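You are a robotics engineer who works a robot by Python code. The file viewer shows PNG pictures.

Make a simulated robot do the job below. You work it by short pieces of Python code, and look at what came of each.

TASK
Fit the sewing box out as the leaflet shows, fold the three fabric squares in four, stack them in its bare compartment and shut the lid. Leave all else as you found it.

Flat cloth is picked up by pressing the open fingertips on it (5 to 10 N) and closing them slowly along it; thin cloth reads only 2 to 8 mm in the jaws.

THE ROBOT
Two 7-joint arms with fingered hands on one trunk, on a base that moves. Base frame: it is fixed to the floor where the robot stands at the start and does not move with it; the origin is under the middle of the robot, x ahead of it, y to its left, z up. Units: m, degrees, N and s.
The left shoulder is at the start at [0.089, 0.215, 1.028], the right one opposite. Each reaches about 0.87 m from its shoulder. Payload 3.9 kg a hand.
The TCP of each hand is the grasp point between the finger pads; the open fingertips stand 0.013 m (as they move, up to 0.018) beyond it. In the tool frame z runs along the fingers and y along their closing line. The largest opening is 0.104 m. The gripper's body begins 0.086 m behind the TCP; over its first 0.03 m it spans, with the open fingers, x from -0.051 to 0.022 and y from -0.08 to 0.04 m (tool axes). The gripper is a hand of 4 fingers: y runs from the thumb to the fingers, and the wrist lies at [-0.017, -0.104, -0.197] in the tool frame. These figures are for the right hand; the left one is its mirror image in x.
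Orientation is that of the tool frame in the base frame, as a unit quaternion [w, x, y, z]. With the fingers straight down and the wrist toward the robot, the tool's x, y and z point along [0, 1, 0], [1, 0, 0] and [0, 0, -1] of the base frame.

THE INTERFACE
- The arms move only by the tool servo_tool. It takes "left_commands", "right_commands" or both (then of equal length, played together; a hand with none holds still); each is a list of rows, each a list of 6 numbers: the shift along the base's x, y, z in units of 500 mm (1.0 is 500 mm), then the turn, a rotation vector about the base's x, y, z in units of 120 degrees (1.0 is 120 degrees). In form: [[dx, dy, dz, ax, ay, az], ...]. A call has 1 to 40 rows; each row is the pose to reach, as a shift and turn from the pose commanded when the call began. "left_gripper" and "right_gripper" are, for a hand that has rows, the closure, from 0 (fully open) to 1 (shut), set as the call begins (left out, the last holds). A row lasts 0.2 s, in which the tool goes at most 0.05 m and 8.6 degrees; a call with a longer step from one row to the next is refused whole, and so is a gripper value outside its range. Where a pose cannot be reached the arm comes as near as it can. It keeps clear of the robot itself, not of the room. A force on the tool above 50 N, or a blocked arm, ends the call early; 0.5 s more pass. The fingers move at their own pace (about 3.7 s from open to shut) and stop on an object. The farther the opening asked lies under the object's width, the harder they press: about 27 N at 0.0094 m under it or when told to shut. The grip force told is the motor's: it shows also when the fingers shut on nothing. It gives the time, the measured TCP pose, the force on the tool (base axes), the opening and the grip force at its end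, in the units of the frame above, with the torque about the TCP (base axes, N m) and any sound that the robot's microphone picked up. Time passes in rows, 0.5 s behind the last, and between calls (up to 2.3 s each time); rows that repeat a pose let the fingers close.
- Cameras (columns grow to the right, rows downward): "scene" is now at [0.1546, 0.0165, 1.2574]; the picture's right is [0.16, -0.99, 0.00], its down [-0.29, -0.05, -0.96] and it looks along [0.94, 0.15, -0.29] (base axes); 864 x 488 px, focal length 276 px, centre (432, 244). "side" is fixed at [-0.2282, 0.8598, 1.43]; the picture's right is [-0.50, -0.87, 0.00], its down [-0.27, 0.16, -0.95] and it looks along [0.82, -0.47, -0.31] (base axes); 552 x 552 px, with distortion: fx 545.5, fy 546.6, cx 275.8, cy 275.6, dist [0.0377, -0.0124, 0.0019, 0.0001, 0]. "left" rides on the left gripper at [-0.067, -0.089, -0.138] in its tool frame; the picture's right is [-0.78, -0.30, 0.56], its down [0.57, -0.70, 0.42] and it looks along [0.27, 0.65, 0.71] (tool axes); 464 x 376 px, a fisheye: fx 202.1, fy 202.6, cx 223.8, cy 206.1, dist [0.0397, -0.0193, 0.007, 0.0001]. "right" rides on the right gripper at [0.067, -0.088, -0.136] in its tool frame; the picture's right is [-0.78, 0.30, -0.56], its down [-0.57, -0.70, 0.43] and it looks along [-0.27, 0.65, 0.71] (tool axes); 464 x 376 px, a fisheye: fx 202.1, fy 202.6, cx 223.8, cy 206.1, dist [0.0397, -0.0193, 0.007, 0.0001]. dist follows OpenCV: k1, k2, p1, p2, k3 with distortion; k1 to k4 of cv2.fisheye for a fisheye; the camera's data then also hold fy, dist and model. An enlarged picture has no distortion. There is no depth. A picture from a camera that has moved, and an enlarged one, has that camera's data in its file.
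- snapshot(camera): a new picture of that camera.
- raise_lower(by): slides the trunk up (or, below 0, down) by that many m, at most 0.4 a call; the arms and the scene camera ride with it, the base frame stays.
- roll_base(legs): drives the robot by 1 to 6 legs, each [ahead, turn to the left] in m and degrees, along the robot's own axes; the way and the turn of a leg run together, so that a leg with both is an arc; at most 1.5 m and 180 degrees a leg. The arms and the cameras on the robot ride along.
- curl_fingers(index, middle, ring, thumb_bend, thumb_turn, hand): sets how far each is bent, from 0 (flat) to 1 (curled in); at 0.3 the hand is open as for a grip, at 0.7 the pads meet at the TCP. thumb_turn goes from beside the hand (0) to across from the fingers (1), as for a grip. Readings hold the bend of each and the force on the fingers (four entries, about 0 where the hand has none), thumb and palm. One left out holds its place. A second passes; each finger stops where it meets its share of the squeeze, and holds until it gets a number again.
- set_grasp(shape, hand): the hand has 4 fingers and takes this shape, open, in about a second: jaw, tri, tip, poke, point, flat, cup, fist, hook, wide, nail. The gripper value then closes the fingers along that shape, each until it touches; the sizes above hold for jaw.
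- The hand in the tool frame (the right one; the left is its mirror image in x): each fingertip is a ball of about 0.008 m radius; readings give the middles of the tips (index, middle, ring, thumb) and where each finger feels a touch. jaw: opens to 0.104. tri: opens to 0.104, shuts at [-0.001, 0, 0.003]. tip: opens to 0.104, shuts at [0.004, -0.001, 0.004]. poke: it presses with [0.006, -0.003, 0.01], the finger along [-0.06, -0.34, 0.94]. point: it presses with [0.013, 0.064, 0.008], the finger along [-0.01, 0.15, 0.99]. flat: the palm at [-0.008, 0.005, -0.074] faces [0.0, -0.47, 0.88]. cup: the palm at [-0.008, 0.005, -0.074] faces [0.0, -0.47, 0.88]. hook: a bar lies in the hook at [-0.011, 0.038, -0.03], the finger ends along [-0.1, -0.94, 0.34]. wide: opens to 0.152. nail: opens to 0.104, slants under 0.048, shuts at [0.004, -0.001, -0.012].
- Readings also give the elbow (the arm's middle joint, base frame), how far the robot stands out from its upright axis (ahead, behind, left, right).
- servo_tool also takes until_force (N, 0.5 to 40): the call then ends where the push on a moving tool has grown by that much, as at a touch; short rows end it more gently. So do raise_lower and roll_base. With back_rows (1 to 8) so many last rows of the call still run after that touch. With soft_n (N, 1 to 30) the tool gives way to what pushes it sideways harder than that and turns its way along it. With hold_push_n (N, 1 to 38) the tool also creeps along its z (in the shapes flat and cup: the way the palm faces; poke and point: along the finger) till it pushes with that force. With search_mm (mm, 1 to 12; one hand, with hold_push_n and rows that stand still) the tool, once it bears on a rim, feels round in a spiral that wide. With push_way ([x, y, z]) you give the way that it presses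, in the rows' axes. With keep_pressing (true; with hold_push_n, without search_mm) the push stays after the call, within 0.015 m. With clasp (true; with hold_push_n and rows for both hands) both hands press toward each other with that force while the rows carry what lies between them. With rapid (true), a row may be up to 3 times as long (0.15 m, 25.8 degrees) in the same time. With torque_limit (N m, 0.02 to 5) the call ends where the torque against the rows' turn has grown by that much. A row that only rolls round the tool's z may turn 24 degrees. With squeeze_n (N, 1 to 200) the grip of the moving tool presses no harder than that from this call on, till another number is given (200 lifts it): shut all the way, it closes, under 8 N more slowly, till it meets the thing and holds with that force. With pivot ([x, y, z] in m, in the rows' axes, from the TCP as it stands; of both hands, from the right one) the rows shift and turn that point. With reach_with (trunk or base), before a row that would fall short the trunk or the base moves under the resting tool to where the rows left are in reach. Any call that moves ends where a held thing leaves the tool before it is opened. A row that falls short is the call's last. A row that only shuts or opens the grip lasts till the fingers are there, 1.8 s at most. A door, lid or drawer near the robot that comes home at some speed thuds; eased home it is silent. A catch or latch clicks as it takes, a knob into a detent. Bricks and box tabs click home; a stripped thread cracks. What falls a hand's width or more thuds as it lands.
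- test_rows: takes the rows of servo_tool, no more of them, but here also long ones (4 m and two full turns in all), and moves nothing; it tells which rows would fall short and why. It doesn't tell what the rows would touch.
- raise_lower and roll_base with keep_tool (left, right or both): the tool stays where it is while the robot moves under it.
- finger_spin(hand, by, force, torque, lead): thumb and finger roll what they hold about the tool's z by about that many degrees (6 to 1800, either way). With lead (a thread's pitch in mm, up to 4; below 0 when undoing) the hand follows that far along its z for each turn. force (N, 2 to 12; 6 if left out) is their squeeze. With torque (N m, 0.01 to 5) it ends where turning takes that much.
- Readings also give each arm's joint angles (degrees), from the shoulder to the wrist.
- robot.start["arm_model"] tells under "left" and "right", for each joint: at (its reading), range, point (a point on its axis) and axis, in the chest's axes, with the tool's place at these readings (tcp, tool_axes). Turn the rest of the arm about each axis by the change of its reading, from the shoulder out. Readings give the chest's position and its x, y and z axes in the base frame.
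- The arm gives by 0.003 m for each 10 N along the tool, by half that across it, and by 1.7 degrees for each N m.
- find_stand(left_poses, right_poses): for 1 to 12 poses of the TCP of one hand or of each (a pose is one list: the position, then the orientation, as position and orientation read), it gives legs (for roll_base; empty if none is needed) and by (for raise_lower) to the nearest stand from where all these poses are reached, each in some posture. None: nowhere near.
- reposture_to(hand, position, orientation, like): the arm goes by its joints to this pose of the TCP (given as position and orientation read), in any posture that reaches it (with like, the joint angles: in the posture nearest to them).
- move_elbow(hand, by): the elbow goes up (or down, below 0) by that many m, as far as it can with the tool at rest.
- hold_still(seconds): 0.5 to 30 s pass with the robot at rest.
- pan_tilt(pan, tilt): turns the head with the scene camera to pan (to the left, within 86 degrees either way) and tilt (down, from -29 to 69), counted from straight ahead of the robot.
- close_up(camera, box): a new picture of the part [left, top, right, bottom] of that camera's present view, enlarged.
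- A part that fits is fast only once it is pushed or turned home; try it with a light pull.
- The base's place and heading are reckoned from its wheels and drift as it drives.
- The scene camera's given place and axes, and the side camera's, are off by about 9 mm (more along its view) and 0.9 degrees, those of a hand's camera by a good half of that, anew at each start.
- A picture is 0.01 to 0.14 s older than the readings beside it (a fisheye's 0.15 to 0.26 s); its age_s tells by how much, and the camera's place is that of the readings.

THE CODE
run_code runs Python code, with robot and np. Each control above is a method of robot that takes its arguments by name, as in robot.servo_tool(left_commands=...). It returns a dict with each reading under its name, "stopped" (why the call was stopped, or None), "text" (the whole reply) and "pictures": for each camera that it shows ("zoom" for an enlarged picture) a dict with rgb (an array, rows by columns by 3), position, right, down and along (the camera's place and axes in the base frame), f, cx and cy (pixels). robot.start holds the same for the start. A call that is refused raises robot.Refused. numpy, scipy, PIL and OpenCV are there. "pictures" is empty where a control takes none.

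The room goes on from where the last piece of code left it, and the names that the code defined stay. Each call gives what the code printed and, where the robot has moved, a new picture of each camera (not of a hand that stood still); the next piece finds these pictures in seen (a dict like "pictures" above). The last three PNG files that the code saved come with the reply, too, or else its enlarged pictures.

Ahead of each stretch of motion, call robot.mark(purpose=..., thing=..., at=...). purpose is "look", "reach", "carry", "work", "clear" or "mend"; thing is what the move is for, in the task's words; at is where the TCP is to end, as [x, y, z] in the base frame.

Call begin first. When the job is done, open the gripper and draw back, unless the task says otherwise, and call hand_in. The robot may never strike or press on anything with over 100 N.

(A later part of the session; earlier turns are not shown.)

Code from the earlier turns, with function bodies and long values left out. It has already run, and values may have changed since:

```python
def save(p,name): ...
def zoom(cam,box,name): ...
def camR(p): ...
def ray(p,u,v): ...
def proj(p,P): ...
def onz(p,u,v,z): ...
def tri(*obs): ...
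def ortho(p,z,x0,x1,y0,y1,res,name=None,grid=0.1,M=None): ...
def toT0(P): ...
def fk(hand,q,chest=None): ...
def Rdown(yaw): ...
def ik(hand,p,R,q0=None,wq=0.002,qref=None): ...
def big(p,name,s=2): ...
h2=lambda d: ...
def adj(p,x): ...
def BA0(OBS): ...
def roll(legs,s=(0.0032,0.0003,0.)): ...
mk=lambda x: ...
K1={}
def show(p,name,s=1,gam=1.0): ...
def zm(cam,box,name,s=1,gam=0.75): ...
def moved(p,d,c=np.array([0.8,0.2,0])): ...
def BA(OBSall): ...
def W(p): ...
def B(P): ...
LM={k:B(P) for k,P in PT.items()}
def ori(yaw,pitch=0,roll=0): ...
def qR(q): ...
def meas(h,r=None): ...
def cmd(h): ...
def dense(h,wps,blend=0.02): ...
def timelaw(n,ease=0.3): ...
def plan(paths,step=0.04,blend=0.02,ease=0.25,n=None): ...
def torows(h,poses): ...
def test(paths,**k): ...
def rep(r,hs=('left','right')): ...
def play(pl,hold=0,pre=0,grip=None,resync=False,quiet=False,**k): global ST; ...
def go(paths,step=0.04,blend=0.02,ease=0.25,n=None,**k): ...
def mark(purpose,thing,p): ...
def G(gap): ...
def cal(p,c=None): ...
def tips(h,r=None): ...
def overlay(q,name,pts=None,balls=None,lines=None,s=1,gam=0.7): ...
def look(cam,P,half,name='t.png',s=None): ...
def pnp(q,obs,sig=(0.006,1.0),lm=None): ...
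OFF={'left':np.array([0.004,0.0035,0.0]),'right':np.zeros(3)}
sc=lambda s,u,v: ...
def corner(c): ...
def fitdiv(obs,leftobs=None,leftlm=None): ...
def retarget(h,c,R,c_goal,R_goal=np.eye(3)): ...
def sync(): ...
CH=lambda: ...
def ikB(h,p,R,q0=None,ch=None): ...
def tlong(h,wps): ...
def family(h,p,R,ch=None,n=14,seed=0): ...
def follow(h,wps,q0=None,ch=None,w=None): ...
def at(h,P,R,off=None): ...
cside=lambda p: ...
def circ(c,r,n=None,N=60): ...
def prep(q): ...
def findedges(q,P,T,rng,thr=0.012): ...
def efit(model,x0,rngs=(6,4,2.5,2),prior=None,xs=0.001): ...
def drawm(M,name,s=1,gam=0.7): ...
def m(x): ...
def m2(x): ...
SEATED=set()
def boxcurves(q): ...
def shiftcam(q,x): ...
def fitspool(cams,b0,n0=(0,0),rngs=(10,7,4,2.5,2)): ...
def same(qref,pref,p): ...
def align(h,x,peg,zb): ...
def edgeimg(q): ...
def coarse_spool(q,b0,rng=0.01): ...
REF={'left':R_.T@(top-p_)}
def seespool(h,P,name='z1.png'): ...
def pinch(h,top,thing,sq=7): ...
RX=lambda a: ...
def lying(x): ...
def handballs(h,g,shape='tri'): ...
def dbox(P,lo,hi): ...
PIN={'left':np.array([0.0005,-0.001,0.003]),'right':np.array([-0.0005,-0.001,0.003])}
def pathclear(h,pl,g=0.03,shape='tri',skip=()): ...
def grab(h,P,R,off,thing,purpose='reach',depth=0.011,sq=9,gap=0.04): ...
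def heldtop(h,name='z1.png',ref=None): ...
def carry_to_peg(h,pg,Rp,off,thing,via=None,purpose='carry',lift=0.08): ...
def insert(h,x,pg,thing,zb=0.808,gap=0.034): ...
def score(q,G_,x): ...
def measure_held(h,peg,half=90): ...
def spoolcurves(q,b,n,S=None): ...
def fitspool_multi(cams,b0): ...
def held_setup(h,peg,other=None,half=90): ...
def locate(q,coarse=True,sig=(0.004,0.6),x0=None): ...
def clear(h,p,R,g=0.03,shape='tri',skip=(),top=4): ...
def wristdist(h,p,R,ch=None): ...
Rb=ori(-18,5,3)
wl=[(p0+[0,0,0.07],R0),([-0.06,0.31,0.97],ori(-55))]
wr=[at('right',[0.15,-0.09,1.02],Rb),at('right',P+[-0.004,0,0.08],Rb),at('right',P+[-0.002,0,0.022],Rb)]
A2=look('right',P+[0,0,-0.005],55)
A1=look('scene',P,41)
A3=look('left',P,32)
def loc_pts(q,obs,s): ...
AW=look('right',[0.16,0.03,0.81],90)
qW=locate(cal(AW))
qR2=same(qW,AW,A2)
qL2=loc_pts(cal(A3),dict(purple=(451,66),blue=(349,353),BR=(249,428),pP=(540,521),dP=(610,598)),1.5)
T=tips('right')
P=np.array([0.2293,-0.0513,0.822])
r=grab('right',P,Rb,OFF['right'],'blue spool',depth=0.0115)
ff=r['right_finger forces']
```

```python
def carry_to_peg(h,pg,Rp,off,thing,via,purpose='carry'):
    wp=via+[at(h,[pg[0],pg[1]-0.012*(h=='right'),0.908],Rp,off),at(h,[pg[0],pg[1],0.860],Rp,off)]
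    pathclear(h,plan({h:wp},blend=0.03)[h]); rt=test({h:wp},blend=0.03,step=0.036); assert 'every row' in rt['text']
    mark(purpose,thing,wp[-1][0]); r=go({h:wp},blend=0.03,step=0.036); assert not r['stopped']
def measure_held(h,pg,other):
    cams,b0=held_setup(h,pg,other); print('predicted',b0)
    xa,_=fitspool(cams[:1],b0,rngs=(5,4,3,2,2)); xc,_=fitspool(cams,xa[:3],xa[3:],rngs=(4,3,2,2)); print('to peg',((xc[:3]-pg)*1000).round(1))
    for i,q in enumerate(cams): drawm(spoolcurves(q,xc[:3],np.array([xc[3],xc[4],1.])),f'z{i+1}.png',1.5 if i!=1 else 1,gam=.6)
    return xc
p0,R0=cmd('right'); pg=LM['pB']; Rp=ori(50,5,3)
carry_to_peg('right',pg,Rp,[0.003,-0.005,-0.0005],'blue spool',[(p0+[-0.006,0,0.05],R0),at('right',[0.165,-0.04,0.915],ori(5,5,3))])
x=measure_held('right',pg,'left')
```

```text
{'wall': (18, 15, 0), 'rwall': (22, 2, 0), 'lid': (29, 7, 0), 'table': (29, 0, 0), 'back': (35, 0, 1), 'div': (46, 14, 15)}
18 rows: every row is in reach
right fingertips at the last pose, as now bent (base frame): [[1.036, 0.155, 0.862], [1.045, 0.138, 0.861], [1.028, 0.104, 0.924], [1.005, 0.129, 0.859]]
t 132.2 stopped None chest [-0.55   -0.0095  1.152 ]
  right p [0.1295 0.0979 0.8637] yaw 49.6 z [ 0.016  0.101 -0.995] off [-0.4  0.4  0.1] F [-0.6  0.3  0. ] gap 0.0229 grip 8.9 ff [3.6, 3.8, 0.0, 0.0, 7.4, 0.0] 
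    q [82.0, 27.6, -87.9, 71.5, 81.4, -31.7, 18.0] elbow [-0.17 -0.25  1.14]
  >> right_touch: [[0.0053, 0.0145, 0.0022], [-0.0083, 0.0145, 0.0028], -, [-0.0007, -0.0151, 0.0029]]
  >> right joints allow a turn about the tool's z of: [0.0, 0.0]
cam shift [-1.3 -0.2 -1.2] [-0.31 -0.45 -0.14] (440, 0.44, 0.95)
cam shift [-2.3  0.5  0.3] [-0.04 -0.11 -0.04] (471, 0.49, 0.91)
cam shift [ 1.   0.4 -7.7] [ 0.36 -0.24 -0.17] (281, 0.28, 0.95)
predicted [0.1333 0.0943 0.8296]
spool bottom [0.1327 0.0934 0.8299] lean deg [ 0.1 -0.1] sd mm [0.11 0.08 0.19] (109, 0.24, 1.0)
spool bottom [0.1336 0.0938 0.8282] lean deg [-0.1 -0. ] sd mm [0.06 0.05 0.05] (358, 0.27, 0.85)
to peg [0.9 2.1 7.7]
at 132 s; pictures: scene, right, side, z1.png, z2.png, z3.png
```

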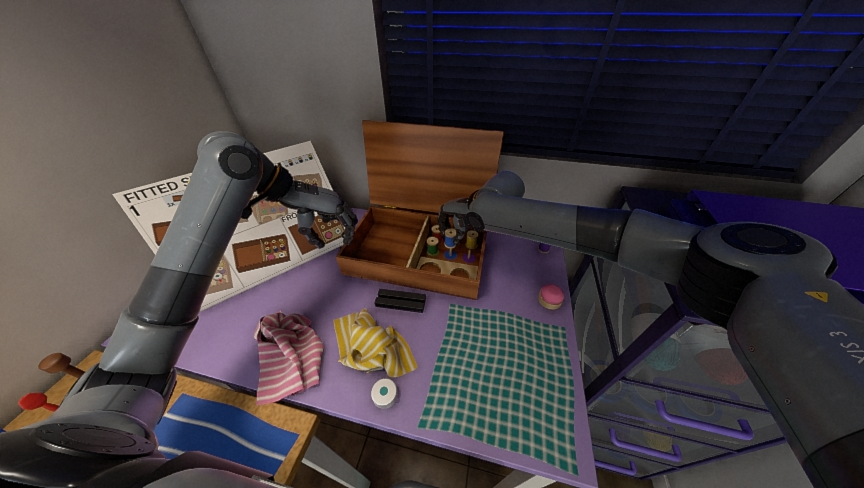

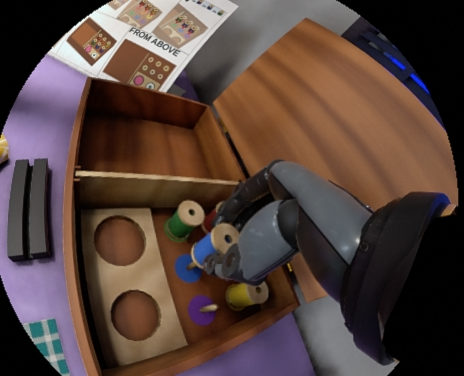

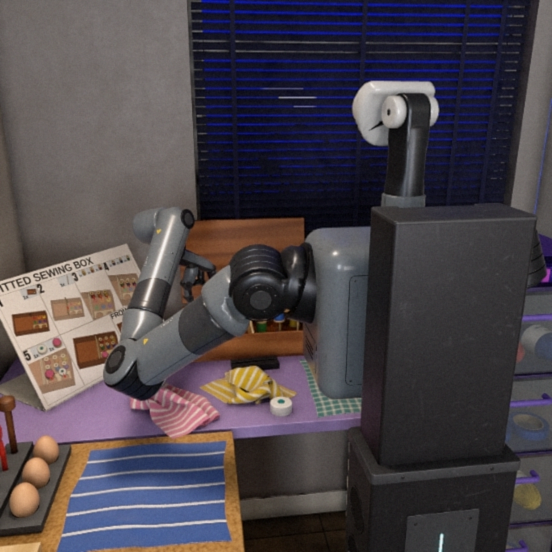

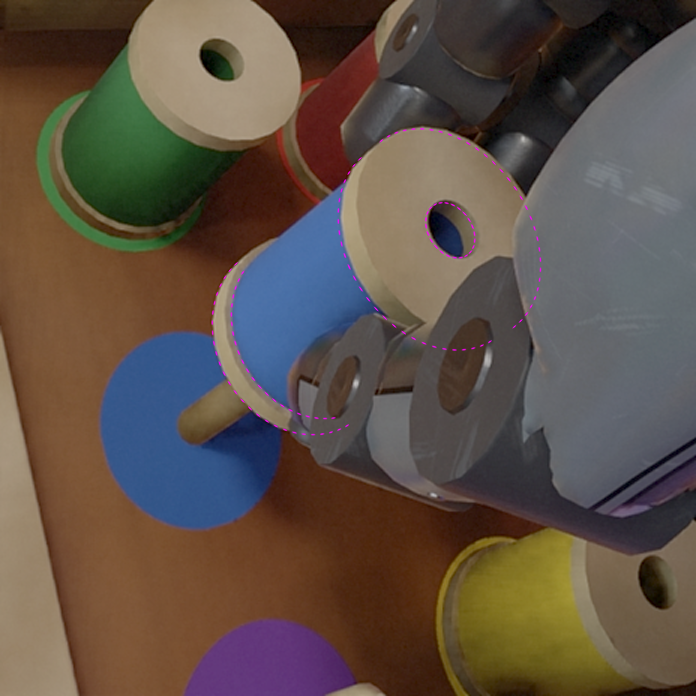

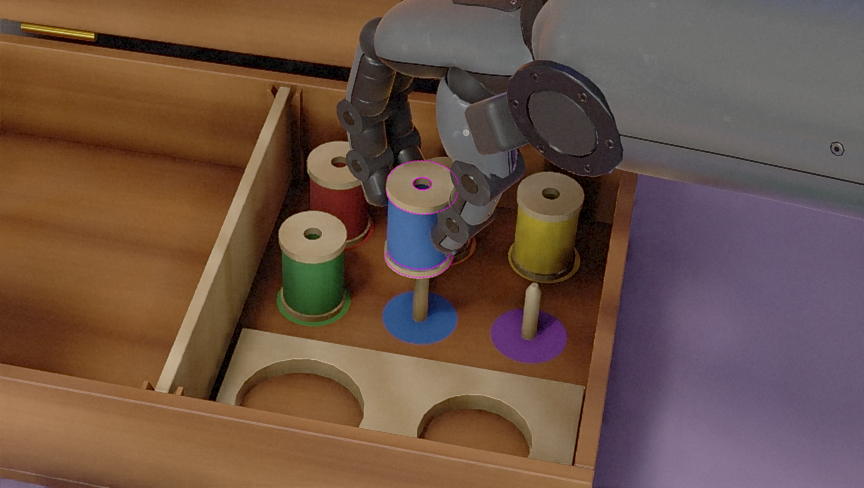

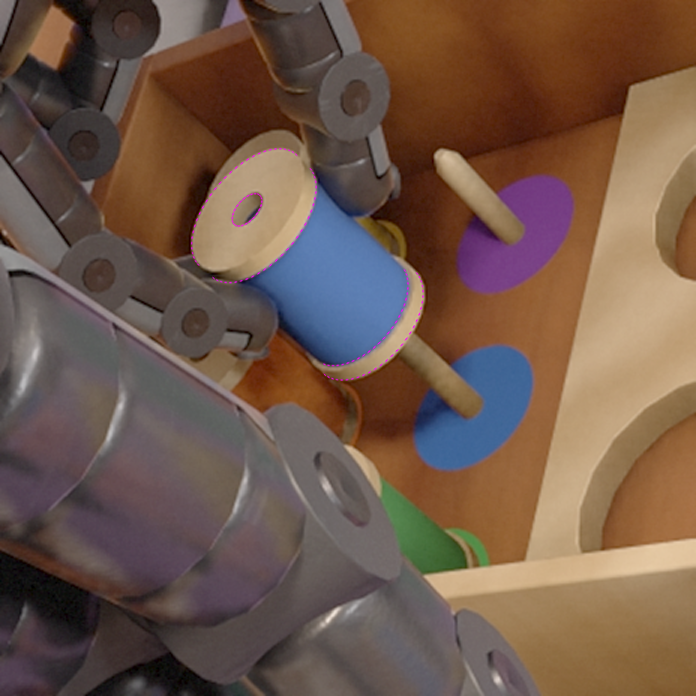

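```python
x[:2]-=[0.0003,0.0002]
ok=insert('right',x,pg,'blue spool',zb=0.808,gap=0.034)
A1=look('scene',[0.15,0.09,0.82],41); overlay(cal(A1),'z1.png',s=1)
P=np.array([0.2252,-0.173,0.822])
for yw in(-25,-10,10,30,45):
    for pt,rl in((0,0),(5,0),(5,-5)):
        R=ori(yw,pt,rl); p=P-[0,0,0.011]-R@PIN['right']; print(yw,pt,rl,clear('right',p,R,0.04),round(wristdist('right',p,R),3))
```

```text
t 133.9 stopped None chest [-0.55   -0.0094  1.152 ]
  right p [0.1287 0.0965 0.8438] yaw 50.2 z [ 0.016  0.101 -0.995] off [-0.7  0.9  0.4] F [-0.2  0.2  0.1] gap 0.0229 grip 8.9 ff [3.7, 3.9, 0.0, 0.1, 7.4, 0.0] 
    q [80.1, 26.4, -88.1, 69.9, 81.0, -30.4, 16.5] elbow [-0.17 -0.25  1.13]
  >> right_touch: [[0.0056, 0.0136, 0.003], [-0.0079, 0.0143, 0.0035], -, [-0.0003, -0.0148, 0.0023]]
  >> right joints allow a turn about the tool's z of: [0.0, 0.0]
t 135.6 stopped None chest [-0.55   -0.0095  1.152 ]
  right p [0.1291 0.0956 0.8438] yaw 50.2 z [ 0.016  0.101 -0.995] off [-0.3 -0.1  0.4] F [-0.2  0.5  0.2] gap 0.0332 grip 0.0 ff [0.0, 0.0, 0.0, 0.0, 0.0, 0.0] 
    q [80.1, 26.4, -88.1, 69.8, 81.0, -30.4, 16.4] elbow [-0.17 -0.25  1.13]
  >> left_mean force: [0.01, -0.31, 0.01]
  >> right_mean force: [-0.14, 0.42, 0.15]
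  >> right joints allow a turn about the tool's z of: [0.0, 0.0]
-25 0 0 {'wall': (11, 15), 'table': (23, 0), 'lid': (84, 12), 'drawers': (89, 6)} 0.604
-25 5 0 {'wall': (14, 15), 'table': (21, 0), 'lid': (89, 12), 'drawers': (91, 6)} 0.593
-25 5 -5 {'wall': (13, 15), 'table': (21, 0), 'lid': (76, 12), 'rwall': (85, 12)} 0.602
-10 0 0 {'wall': (9, 18), 'table': (23, 0), 'drawers': (93, 6), 'pin': (103, 2)} 0.598
-10 5 0 {'wall': (12, 18), 'table': (21, 0), 'drawers': (94, 6), 'pin': (99, 2)} 0.585
-10 5 -5 {'wall': (12, 18), 'table': (21, 0), 'rwall': (96, 12), 'drawers': (99, 6)} 0.589
10 0 0 {'wall': (6, 18), 'table': (23, 0), 'drawers': (59, 11), 'pin': (102, 2)} 0.602
10 5 0 {'wall': (9, 18), 'table': (21, 0), 'drawers': (54, 11), 'pin': (99, 2)} 0.589
10 5 -5 {'wall': (9, 18), 'table': (21, 0), 'drawers': (71, 11), 'pin': (98, 2)} 0.586
30 0 0 {'wall': (9, 18), 'table': (23, 0), 'drawers': (29, 11), 'pin': (107, 2)} 0.62
30 5 0 {'wall': (11, 18), 'drawers': (18, 11), 'table': (21, 0), 'pin': (104, 2)} 0.609
30 5 -5 {'wall': (13, 18), 'table': (21, 0), 'drawers': (33, 11), 'pin': (102, 2)} 0.599
45 0 0 {'drawers': (12, 11), 'wall': (14, 6), 'table': (23, 0), 'pin': (114, 2)} 0.64
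45 5 0 {'drawers': (-3, 11), 'wall': (16, 19), 'table': (21, 0), 'pin': (111, 12)} 0.632
45 5 -5 {'drawers': (9, 11), 'wall': (18, 19), 'table': (21, 0), 'pin': (103, 12)} 0.619
at 136 s; pictures: scene, right, side, z1.png
```

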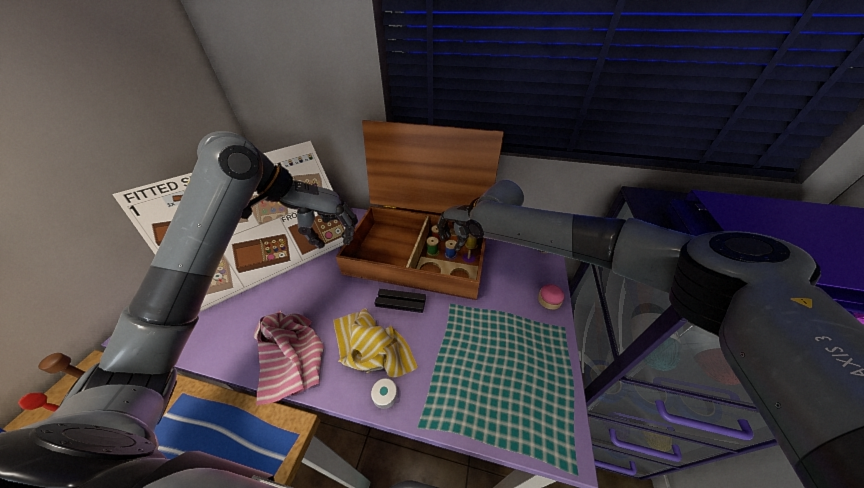

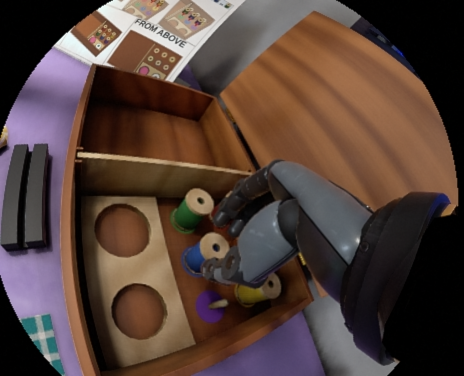

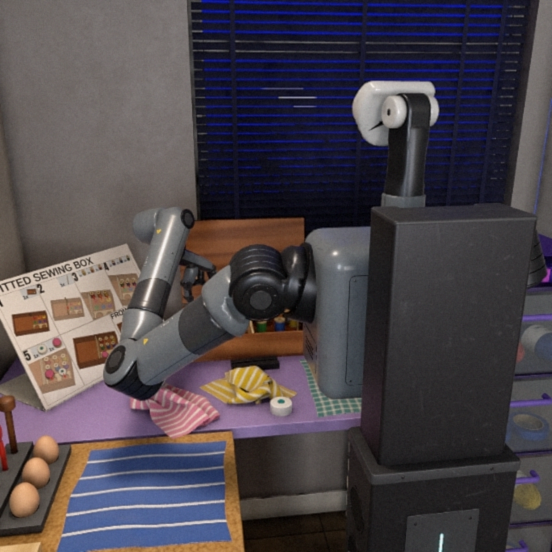

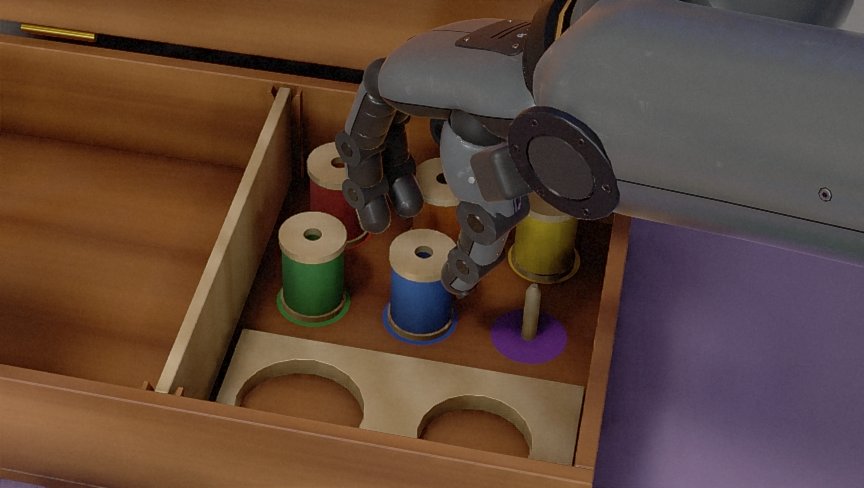

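```python
SEATED.add('B'); Rb=ori(-15,4,0); p0,R0=cmd('right')
wr=[(p0+[0,0,0.065],R0),at('right',[0.17,-0.12,0.92],ori(-5,4,0)),at('right',P+[-0.004,0,0.065],Rb),at('right',P+[-0.002,0,0.022],Rb)]
pathclear('right',plan({'right':wr},blend=0.03)['right'],0.044); follow('right',wr)
rt=test({'right':wr},blend=0.03)
if 'every row' in rt['text']:
    mark('reach','purple spool',wr[-1][0]); r=go({'right':wr},blend=0.03,grip={'right':G(0.043)})
    top=seespool('right',P)
```

```text
{'wall': (15, 15, 15), 'div': (37, 14, 0), 'lid': (38, 18, 7), 'back': (42, 19, 0), 'rwall': (46, 2, 0), 'table': (55, 0, 16)}
    [0.13 0.1  0.85] [ 81.  27. -88.  70.  81. -31.  17.] 0.0 elbow [-0.17 -0.25  1.13]
    [0.13 0.08 0.91] [ 85.  33. -86.  77.  80. -35.  24.] 0.0 elbow [-0.17 -0.27  1.16]
    [0.15 0.01 0.91] [ 83.  42. -88.  87.  60. -42.  53.] 0.0 elbow [-0.18 -0.32  1.17]
    [ 0.16 -0.07  0.92] [ 81.  48. -88.  91.  51. -52.  71.] 0.0 elbow [-0.19 -0.35  1.17]
    [ 0.19 -0.14  0.91] [ 80.  48. -88.  83.  50. -58.  80.] 0.0 elbow [-0.2  -0.35  1.16]
    [ 0.22 -0.17  0.85] [ 76.  42. -90.  70.  48. -53.  82.] 0.0 elbow [-0.19 -0.33  1.13]
    [ 0.22 -0.17  0.85] [ 76.  41. -91.  69.  48. -53.  82.] 0.0 elbow [-0.19 -0.33  1.13]
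17 rows: every row is in reach
right fingertips at the last pose, as now bent (base frame): [[1.034, -0.149, 0.846], [1.022, -0.165, 0.846], [0.982, -0.159, 0.902], [0.988, -0.126, 0.843]]
t 139.3 stopped None chest [-0.5499 -0.0096  1.1488]
  right p [ 0.2209 -0.167   0.8483] yaw -14.9 z [ 0.068 -0.017 -0.998] off [-0.2  0.7  0.7] F [-0.5  0.2  0.1] gap 0.0418 grip 0.1 ff [0.1, 0.0, 0.0, 0.0, 0.1, 0.0] 
    q [77.7, 41.8, -93.5, 70.3, 49.5, -51.7, 83.3] elbow [-0.19 -0.33  1.13]
  >> right joints allow a turn about the tool's z of: [50.0, -40.0]
spool bottom [ 0.2225 -0.1703  0.7765] lean deg [ 0.2 -0.6] sd mm [0.09 0.1  0.23] (132, 0.23, 0.98)
top [ 0.2226 -0.1707  0.82  ] off [ 2.6 -2.3  2. ]
at 139 s; pictures: scene, right, side, z1.png
```

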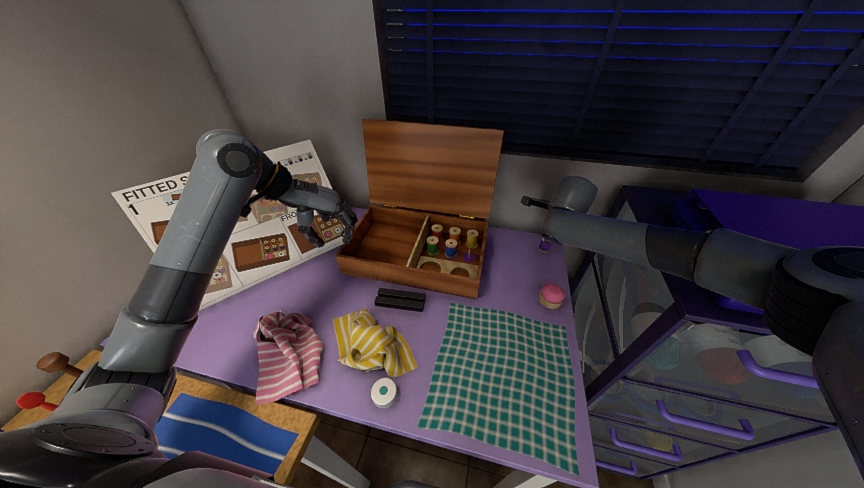

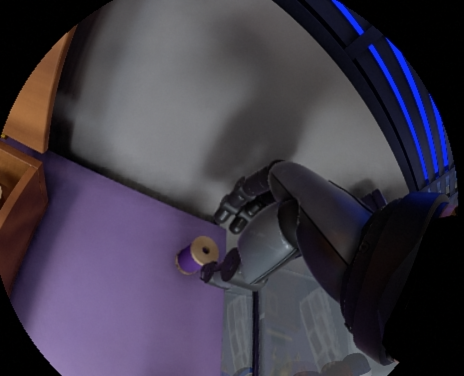

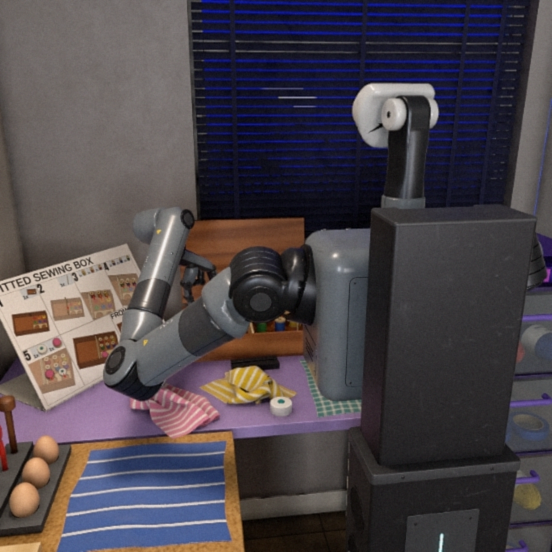

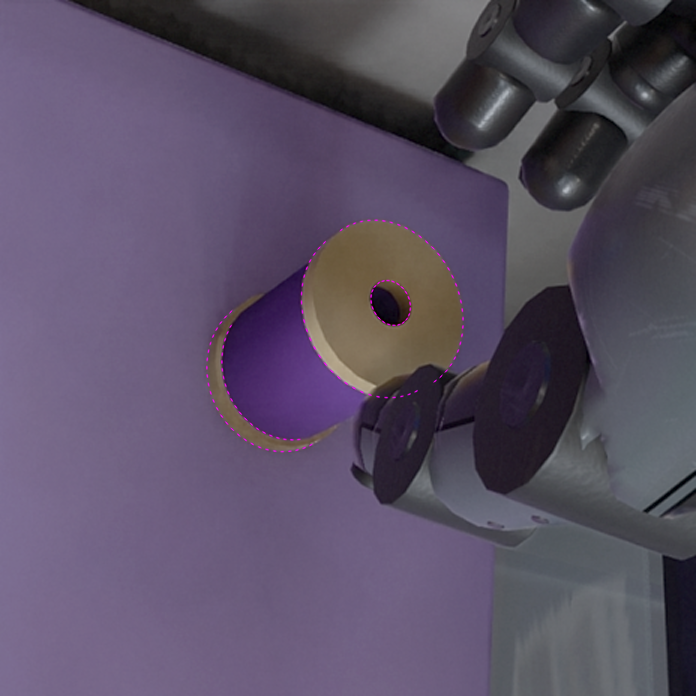

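```python
r=grab('right',P,Rb,[0.0018,-0.005,0.001],'purple spool',depth=0.0115)
ff=r['right_finger forces']; assert min(ff[0],ff[1],ff[4])>1.0
REF['right']=heldtop('right')
p0,R0=cmd('right'); pg=LM['pP']; Rp=ori(32,4,0)
print(clear('right',np.array([pg[0],pg[1],0.840])-Rp@PIN['right'],Rp,0.033))
carry_to_peg('right',pg,Rp,[0.003,-0.0035,0],'purple spool',[(p0+[-0.006,0,0.05],R0),at('right',[0.17,-0.09,0.912],ori(8,4,0))])
x=measure_held('right',pg,'left')
```

```text
t 142.5 stopped None chest [-0.5499 -0.0097  1.1488]
  right p [ 0.2237 -0.1683  0.8123] yaw -14.9 z [ 0.068 -0.017 -0.998] off [-0.7 -0.1  0.3] F [-0.3  0.2  0.1] gap 0.0238 grip 7.8 ff [3.7, 2.9, 0.0, 0.0, 6.5, 0.1] 
    q [74.4, 38.2, -94.0, 64.9, 47.1, -48.6, 84.1] elbow [-0.19 -0.32  1.11]
  >> left_mean force: [-0.14, -0.21, -0.09]
  >> right_mean force: [-0.15, 0.38, 0.13]
  >> right_touch: [[0.0067, 0.0141, 0.0047], [-0.0071, 0.0143, 0.0029], -, [-0.0001, -0.0155, 0.0033]]
  >> right joints allow a turn about the tool's z of: [40.0, -30.0]
[[0.009, 0.0202, 0.0038], [-0.0113, 0.019, 0.0036], [-0.03, -0.0057, -0.0614], [0.0001, -0.0215, 0.0031]]
spool bottom [ 0.2235 -0.1707  0.7815] lean deg [ 0.6 -1. ] sd mm [0.12 0.11 0.2 ] (106, 0.23, 0.96)
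top in tool [-0.003   0.002  -0.0126]
{'rwall': (3, 1), 'back': (38, 19), 'floor': (43, 0), 'lid': (45, 18)}
{'rwall': (16, 0, 11), 'wall': (19, 15, 0), 'table': (29, 0, 0), 'lid': (48, 18, 7), 'back': (50, 17, 11), 'floor': (63, 0, 11)}
14 rows: every row is in reach
right fingertips at the last pose, as now bent (base frame): [[1.021, 0.1, 0.861], [1.024, 0.081, 0.861], [0.998, 0.057, 0.925], [0.983, 0.085, 0.859]]
t 145.8 stopped None chest [-0.5499 -0.0099  1.1508]
  right p [0.13   0.0426 0.8634] yaw 31.7 z [ 0.06   0.035 -0.998] off [-0.1 -0.5  0.3] F [-0.2  0.3 -0.1] gap 0.024 grip 8.9 ff [5.3, 3.1, 0.0, 0.1, 8.2, 0.1] 
    q [82.1, 36.1, -93.6, 83.8, 54.6, -37.2, 56.0] elbow [-0.17 -0.3   1.15]
  >> right_touch: [[0.0069, 0.0144, 0.0036], [-0.008, 0.0126, 0.0027], -, [-0.0004, -0.0147, 0.003]]
  >> right joints allow a turn about the tool's z of: [100.0, -20.0]
cam shift [-3.   1.6 -4.8] [-0.34 -1.15 -0.07] (497, 0.25, 0.94)
cam shift [ -5.3  -2.  -10.1] [ 0.04 -0.82  0.23] (484, 0.26, 0.92)
cam shift [-0.1  0.4 -9.8] [ 0.25 -0.46 -0.09] (348, 0.25, 0.93)
predicted [0.1321 0.0413 0.8304]
spool bottom [0.1324 0.0394 0.8308] lean deg [-2.   2.1] sd mm [0.12 0.05 0.17] (113, 0.24, 0.97)
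spool bottom [0.1332 0.0395 0.8294] lean deg [-1.  2.] sd mm [0.06 0.05 0.06] (332, 0.3, 0.92)
to peg [0.6 0.8 8.9]
at 146 s; pictures: scene, right, side, z1.png, z2.png, z3.png
```

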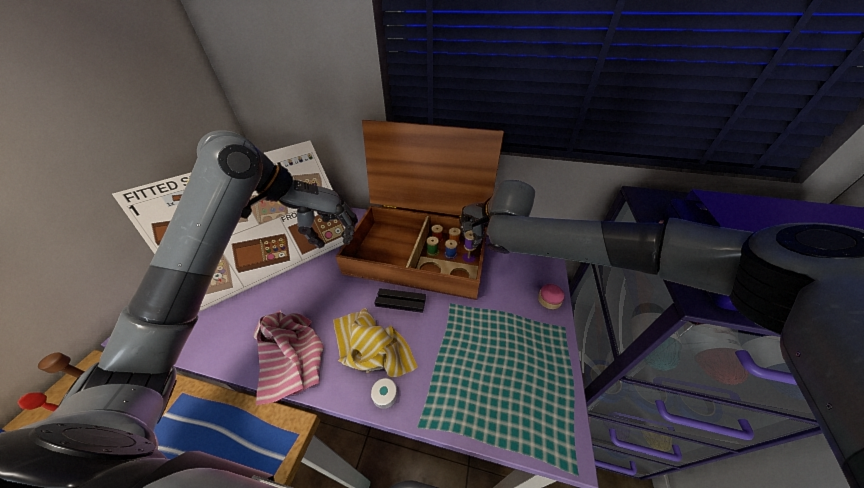

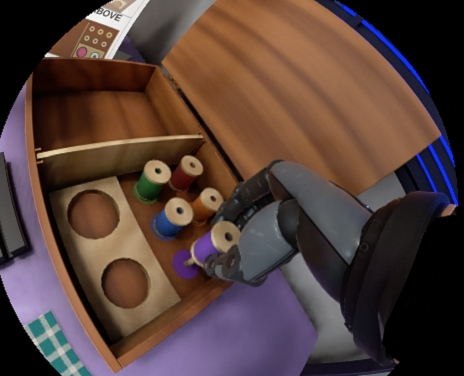

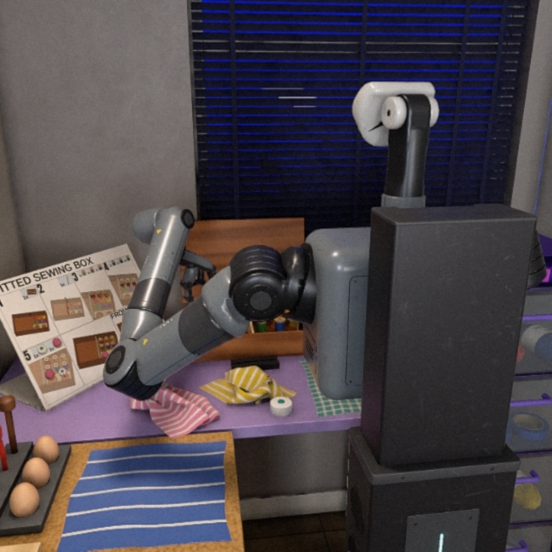

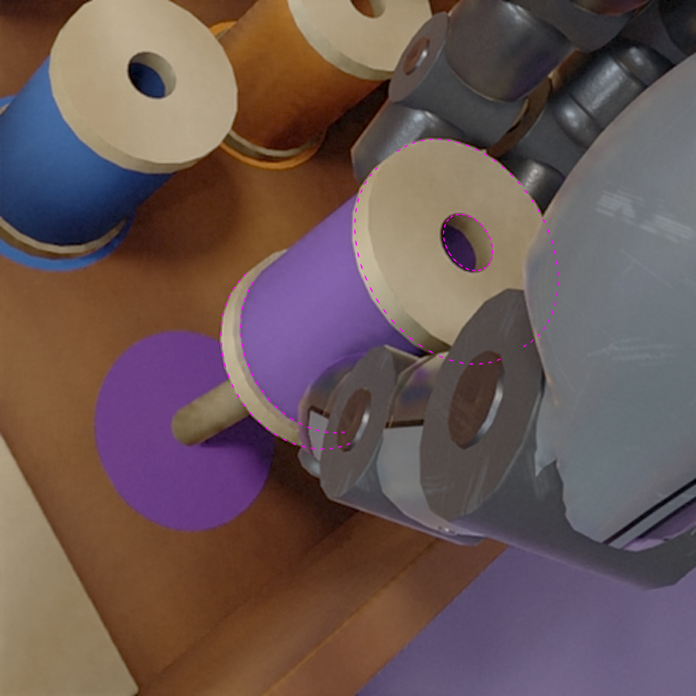

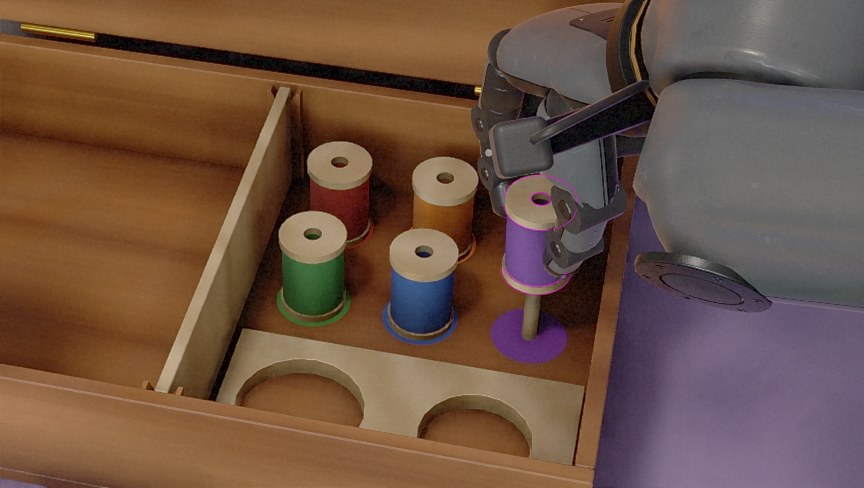

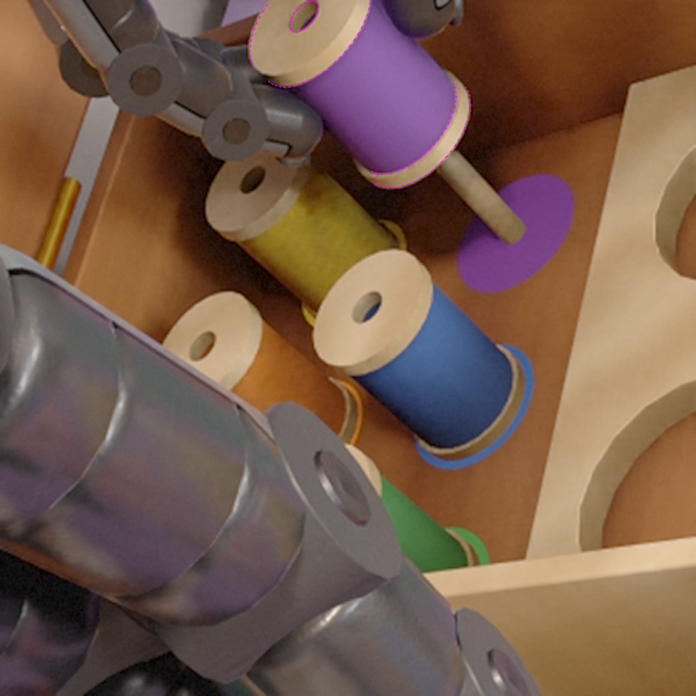

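```python
ok=insert('right',x,pg,'purple spool',zb=0.8105,gap=0.033)
A1=look('scene',[0.15,0.09,0.82],41); overlay(cal(A1),'z1.png',s=1)
def cyl(q,b,r,h,vis_top='far'):
    out=[]
    for hh,vis in((h,vis_top),(0,'near')):
        P,rad,T=circ(np.array(b)+[0,0,hh],r); d=q['position']-P; d/=np.linalg.norm(d,axis=1)[:,None]; c=np.sum(d*rad,1); out.append((q,P,T,{'far':c<0,'near':c>0}[vis]))
    return out
Ap=look('scene',[0.04,-0.19,0.8],41); overlay(cal(Ap),'z2.png',s=1.5,gam=.6)
Al=look('left',[0.04,-0.19,0.8],32); overlay(cal(Al),'z3.png',s=1.5,gam=.6)
```

```text
t 147.3 stopped None chest [-0.5498 -0.0098  1.1508]
  right p [0.1299 0.0414 0.8445] yaw 31.6 z [ 0.042  0.07  -0.997] off [-0.2  0.2  0.2] F [-0.5  0.2  0. ] gap 0.0235 grip 8.8 ff [5.2, 3.1, 0.0, 0.0, 8.2, 0.0] 
    q [79.5, 35.6, -93.3, 82.2, 54.2, -34.4, 55.8] elbow [-0.18 -0.3   1.14]
  >> right_touch: [[0.0068, 0.0138, 0.0033], [-0.0079, 0.0143, 0.0036], -, [0.0, -0.0148, 0.0035]]
  >> right joints allow a turn about the tool's z of: [100.0, -10.0]
t 148.8 stopped None chest [-0.5499 -0.0097  1.1508]
  right p [0.1298 0.0414 0.8446] yaw 31.6 z [ 0.042  0.07  -0.997] off [-0.3  0.3  0.3] F [-0.2  0.2  0.3] gap 0.033 grip 0.0 ff [0.0, 0.0, 0.0, 0.1, 0.1, 0.1] 
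    q [79.5, 35.6, -93.2, 82.2, 54.2, -34.4, 55.8] elbow [-0.18 -0.3   1.14]
  >> left_mean force: [-0.23, -0.28, -0.1]
  >> right_mean force: [-0.22, 0.33, 0.17]
  >> right joints allow a turn about the tool's z of: [100.0, -10.0]
at 149 s; pictures: scene, right, side, z1.png, z2.png, z3.png
```

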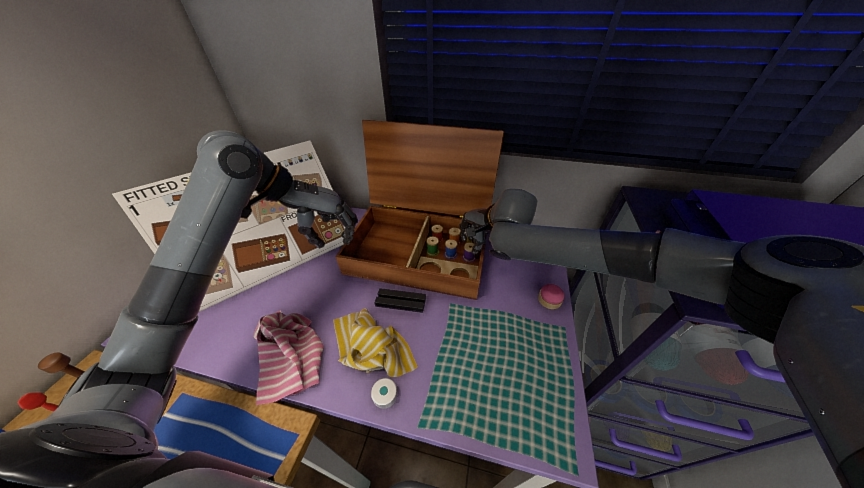

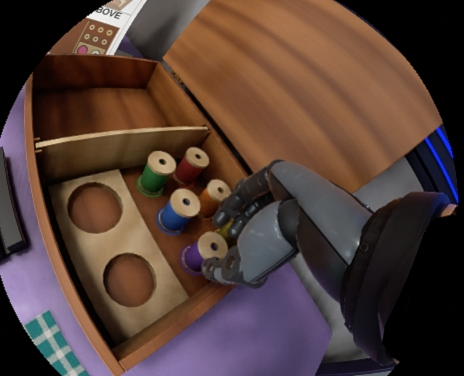

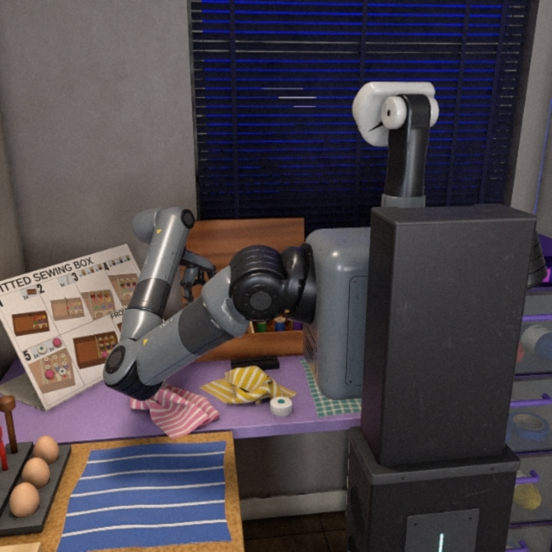

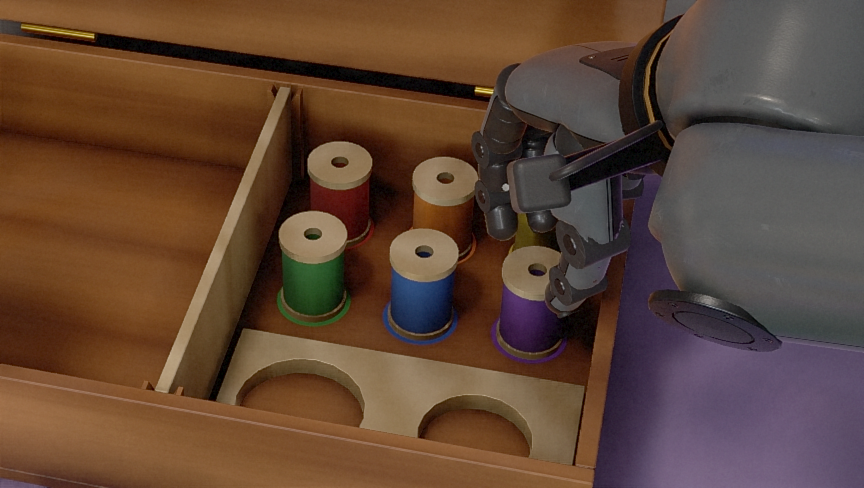

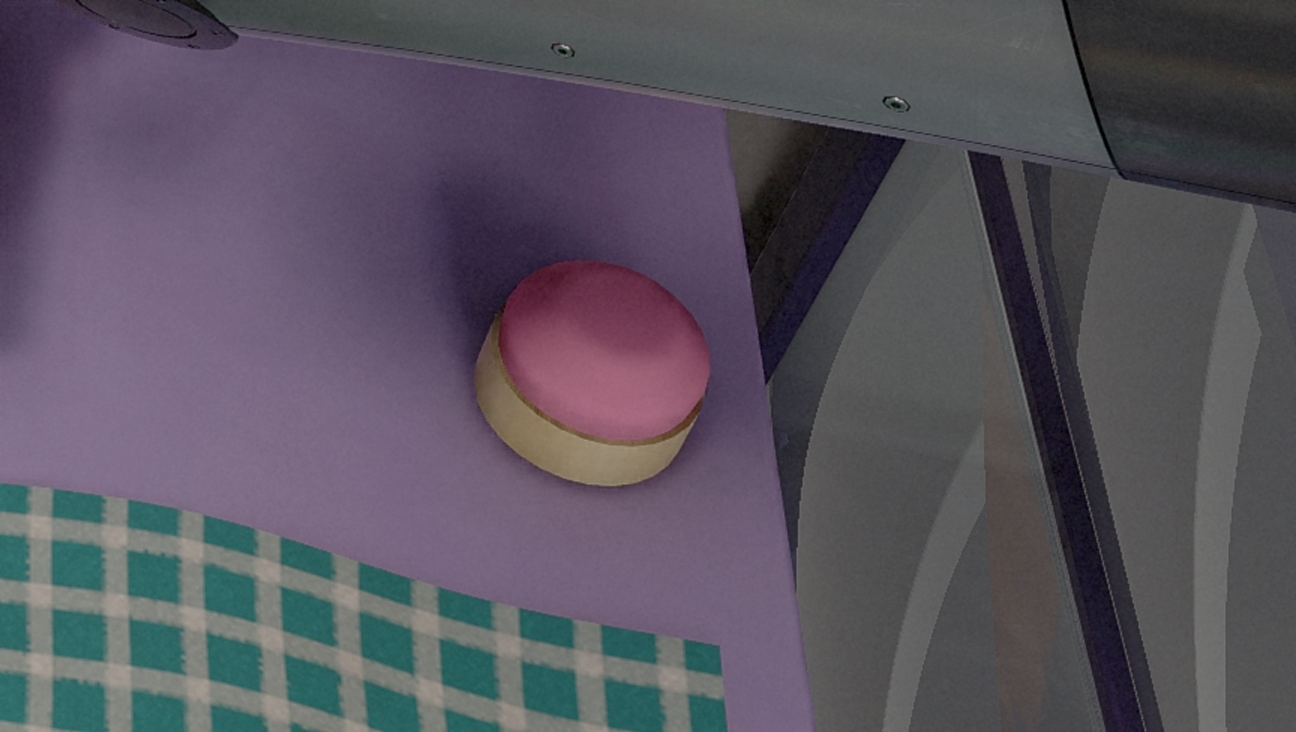

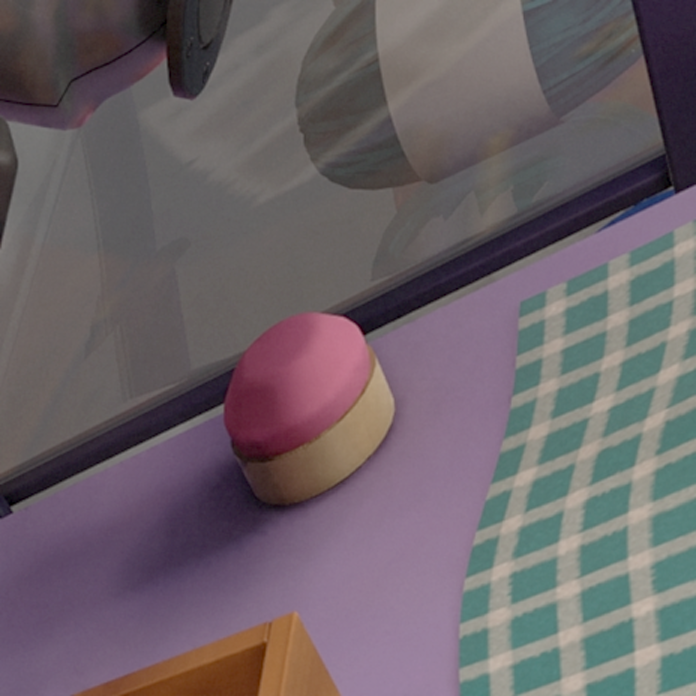

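```python
SEATED.add('P')
camsP=[cal(Ap),cal(K1['sR'],'scene'),cal(K1['rR'],'right')]
def mp(x):
    out=[]
    for q in camsP:
        for hh in (0,x[3]):
            P,rad,T=circ([x[0],x[1],0.7783+hh],x[2]); d=q['position']-P; d/=np.linalg.norm(d,axis=1)[:,None]; out.append((q,P,T,np.sum(d*rad,1)>0.05))
    return out
c0=(onz(camsP[0],*sc(1.5,475,385),0.7783)+onz(camsP[0],*sc(1.5,685,440),0.7783))/2
xp,sd,st=efit(mp,[c0[0],c0[1],0.0275,0.018],rngs=(14,10,6,3,2)); print('pin',xp,st); drawm(mp(xp),'z1.png',1.5)
At=look('scene',[-0.262,0.145,0.79],41); camsT=[cal(At),cal(K1['sT'],'scene'),cside(look('side',[-0.262,0.145,0.79],46))]
def mt(x):
    out=[]
    for q in camsT:
        out+=cyl(q,[x[0],x[1],0.7783+0.001],x[2],x[3]-0.002); P,rad,T=circ([x[0],x[1],0.7783+x[3]+0.0005],x[4],N=24); out.append((q,P,T,np.ones(24,bool)))
    return out
xt,sd,st=efit(mt,[-0.2618,0.1453,0.024,0.022,0.0075],rngs=(10,6,3,2)); print('tape',xt,st); drawm(mt(xt),'z2.png',1.5)
up=lambda P:np.array(P)+[0,0,0.1]
Pp=[xp[0],xp[1],0.796]; Hp=[0.0565,0.1334,0.812]
print(tlong('right',[(up(Pp),ori(-10)),(Pp,ori(-10)),(up(Pp),ori(-10)),(up(Hp),ori(-43,-3)),(Hp,ori(-43,-3))]))
for yw in (45,70,90):
    Pt=[-0.262,0.145,0.796]; Ht=[0.0564,0.0529,0.812]
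    print(yw,tlong('right',[(up(Pt),ori(yw)),(Pt,ori(yw)),(up(Pt),ori(yw)),(up(Ht),ori(43,-3)),(Ht,ori(43,-3))])[:300])
```

```text
pin [ 0.0412 -0.1777  0.0278  0.0189] (156, 0.25, 1.0)
tape [-0.2613  0.1453  0.0238  0.0214  0.008 ] (246, 0.31, 0.96)
every row is in reach
45 every row is in reach
70 every row is in reach
90 every row is in reach
at 149 s; pictures: scene, side, z1.png, z2.png
```

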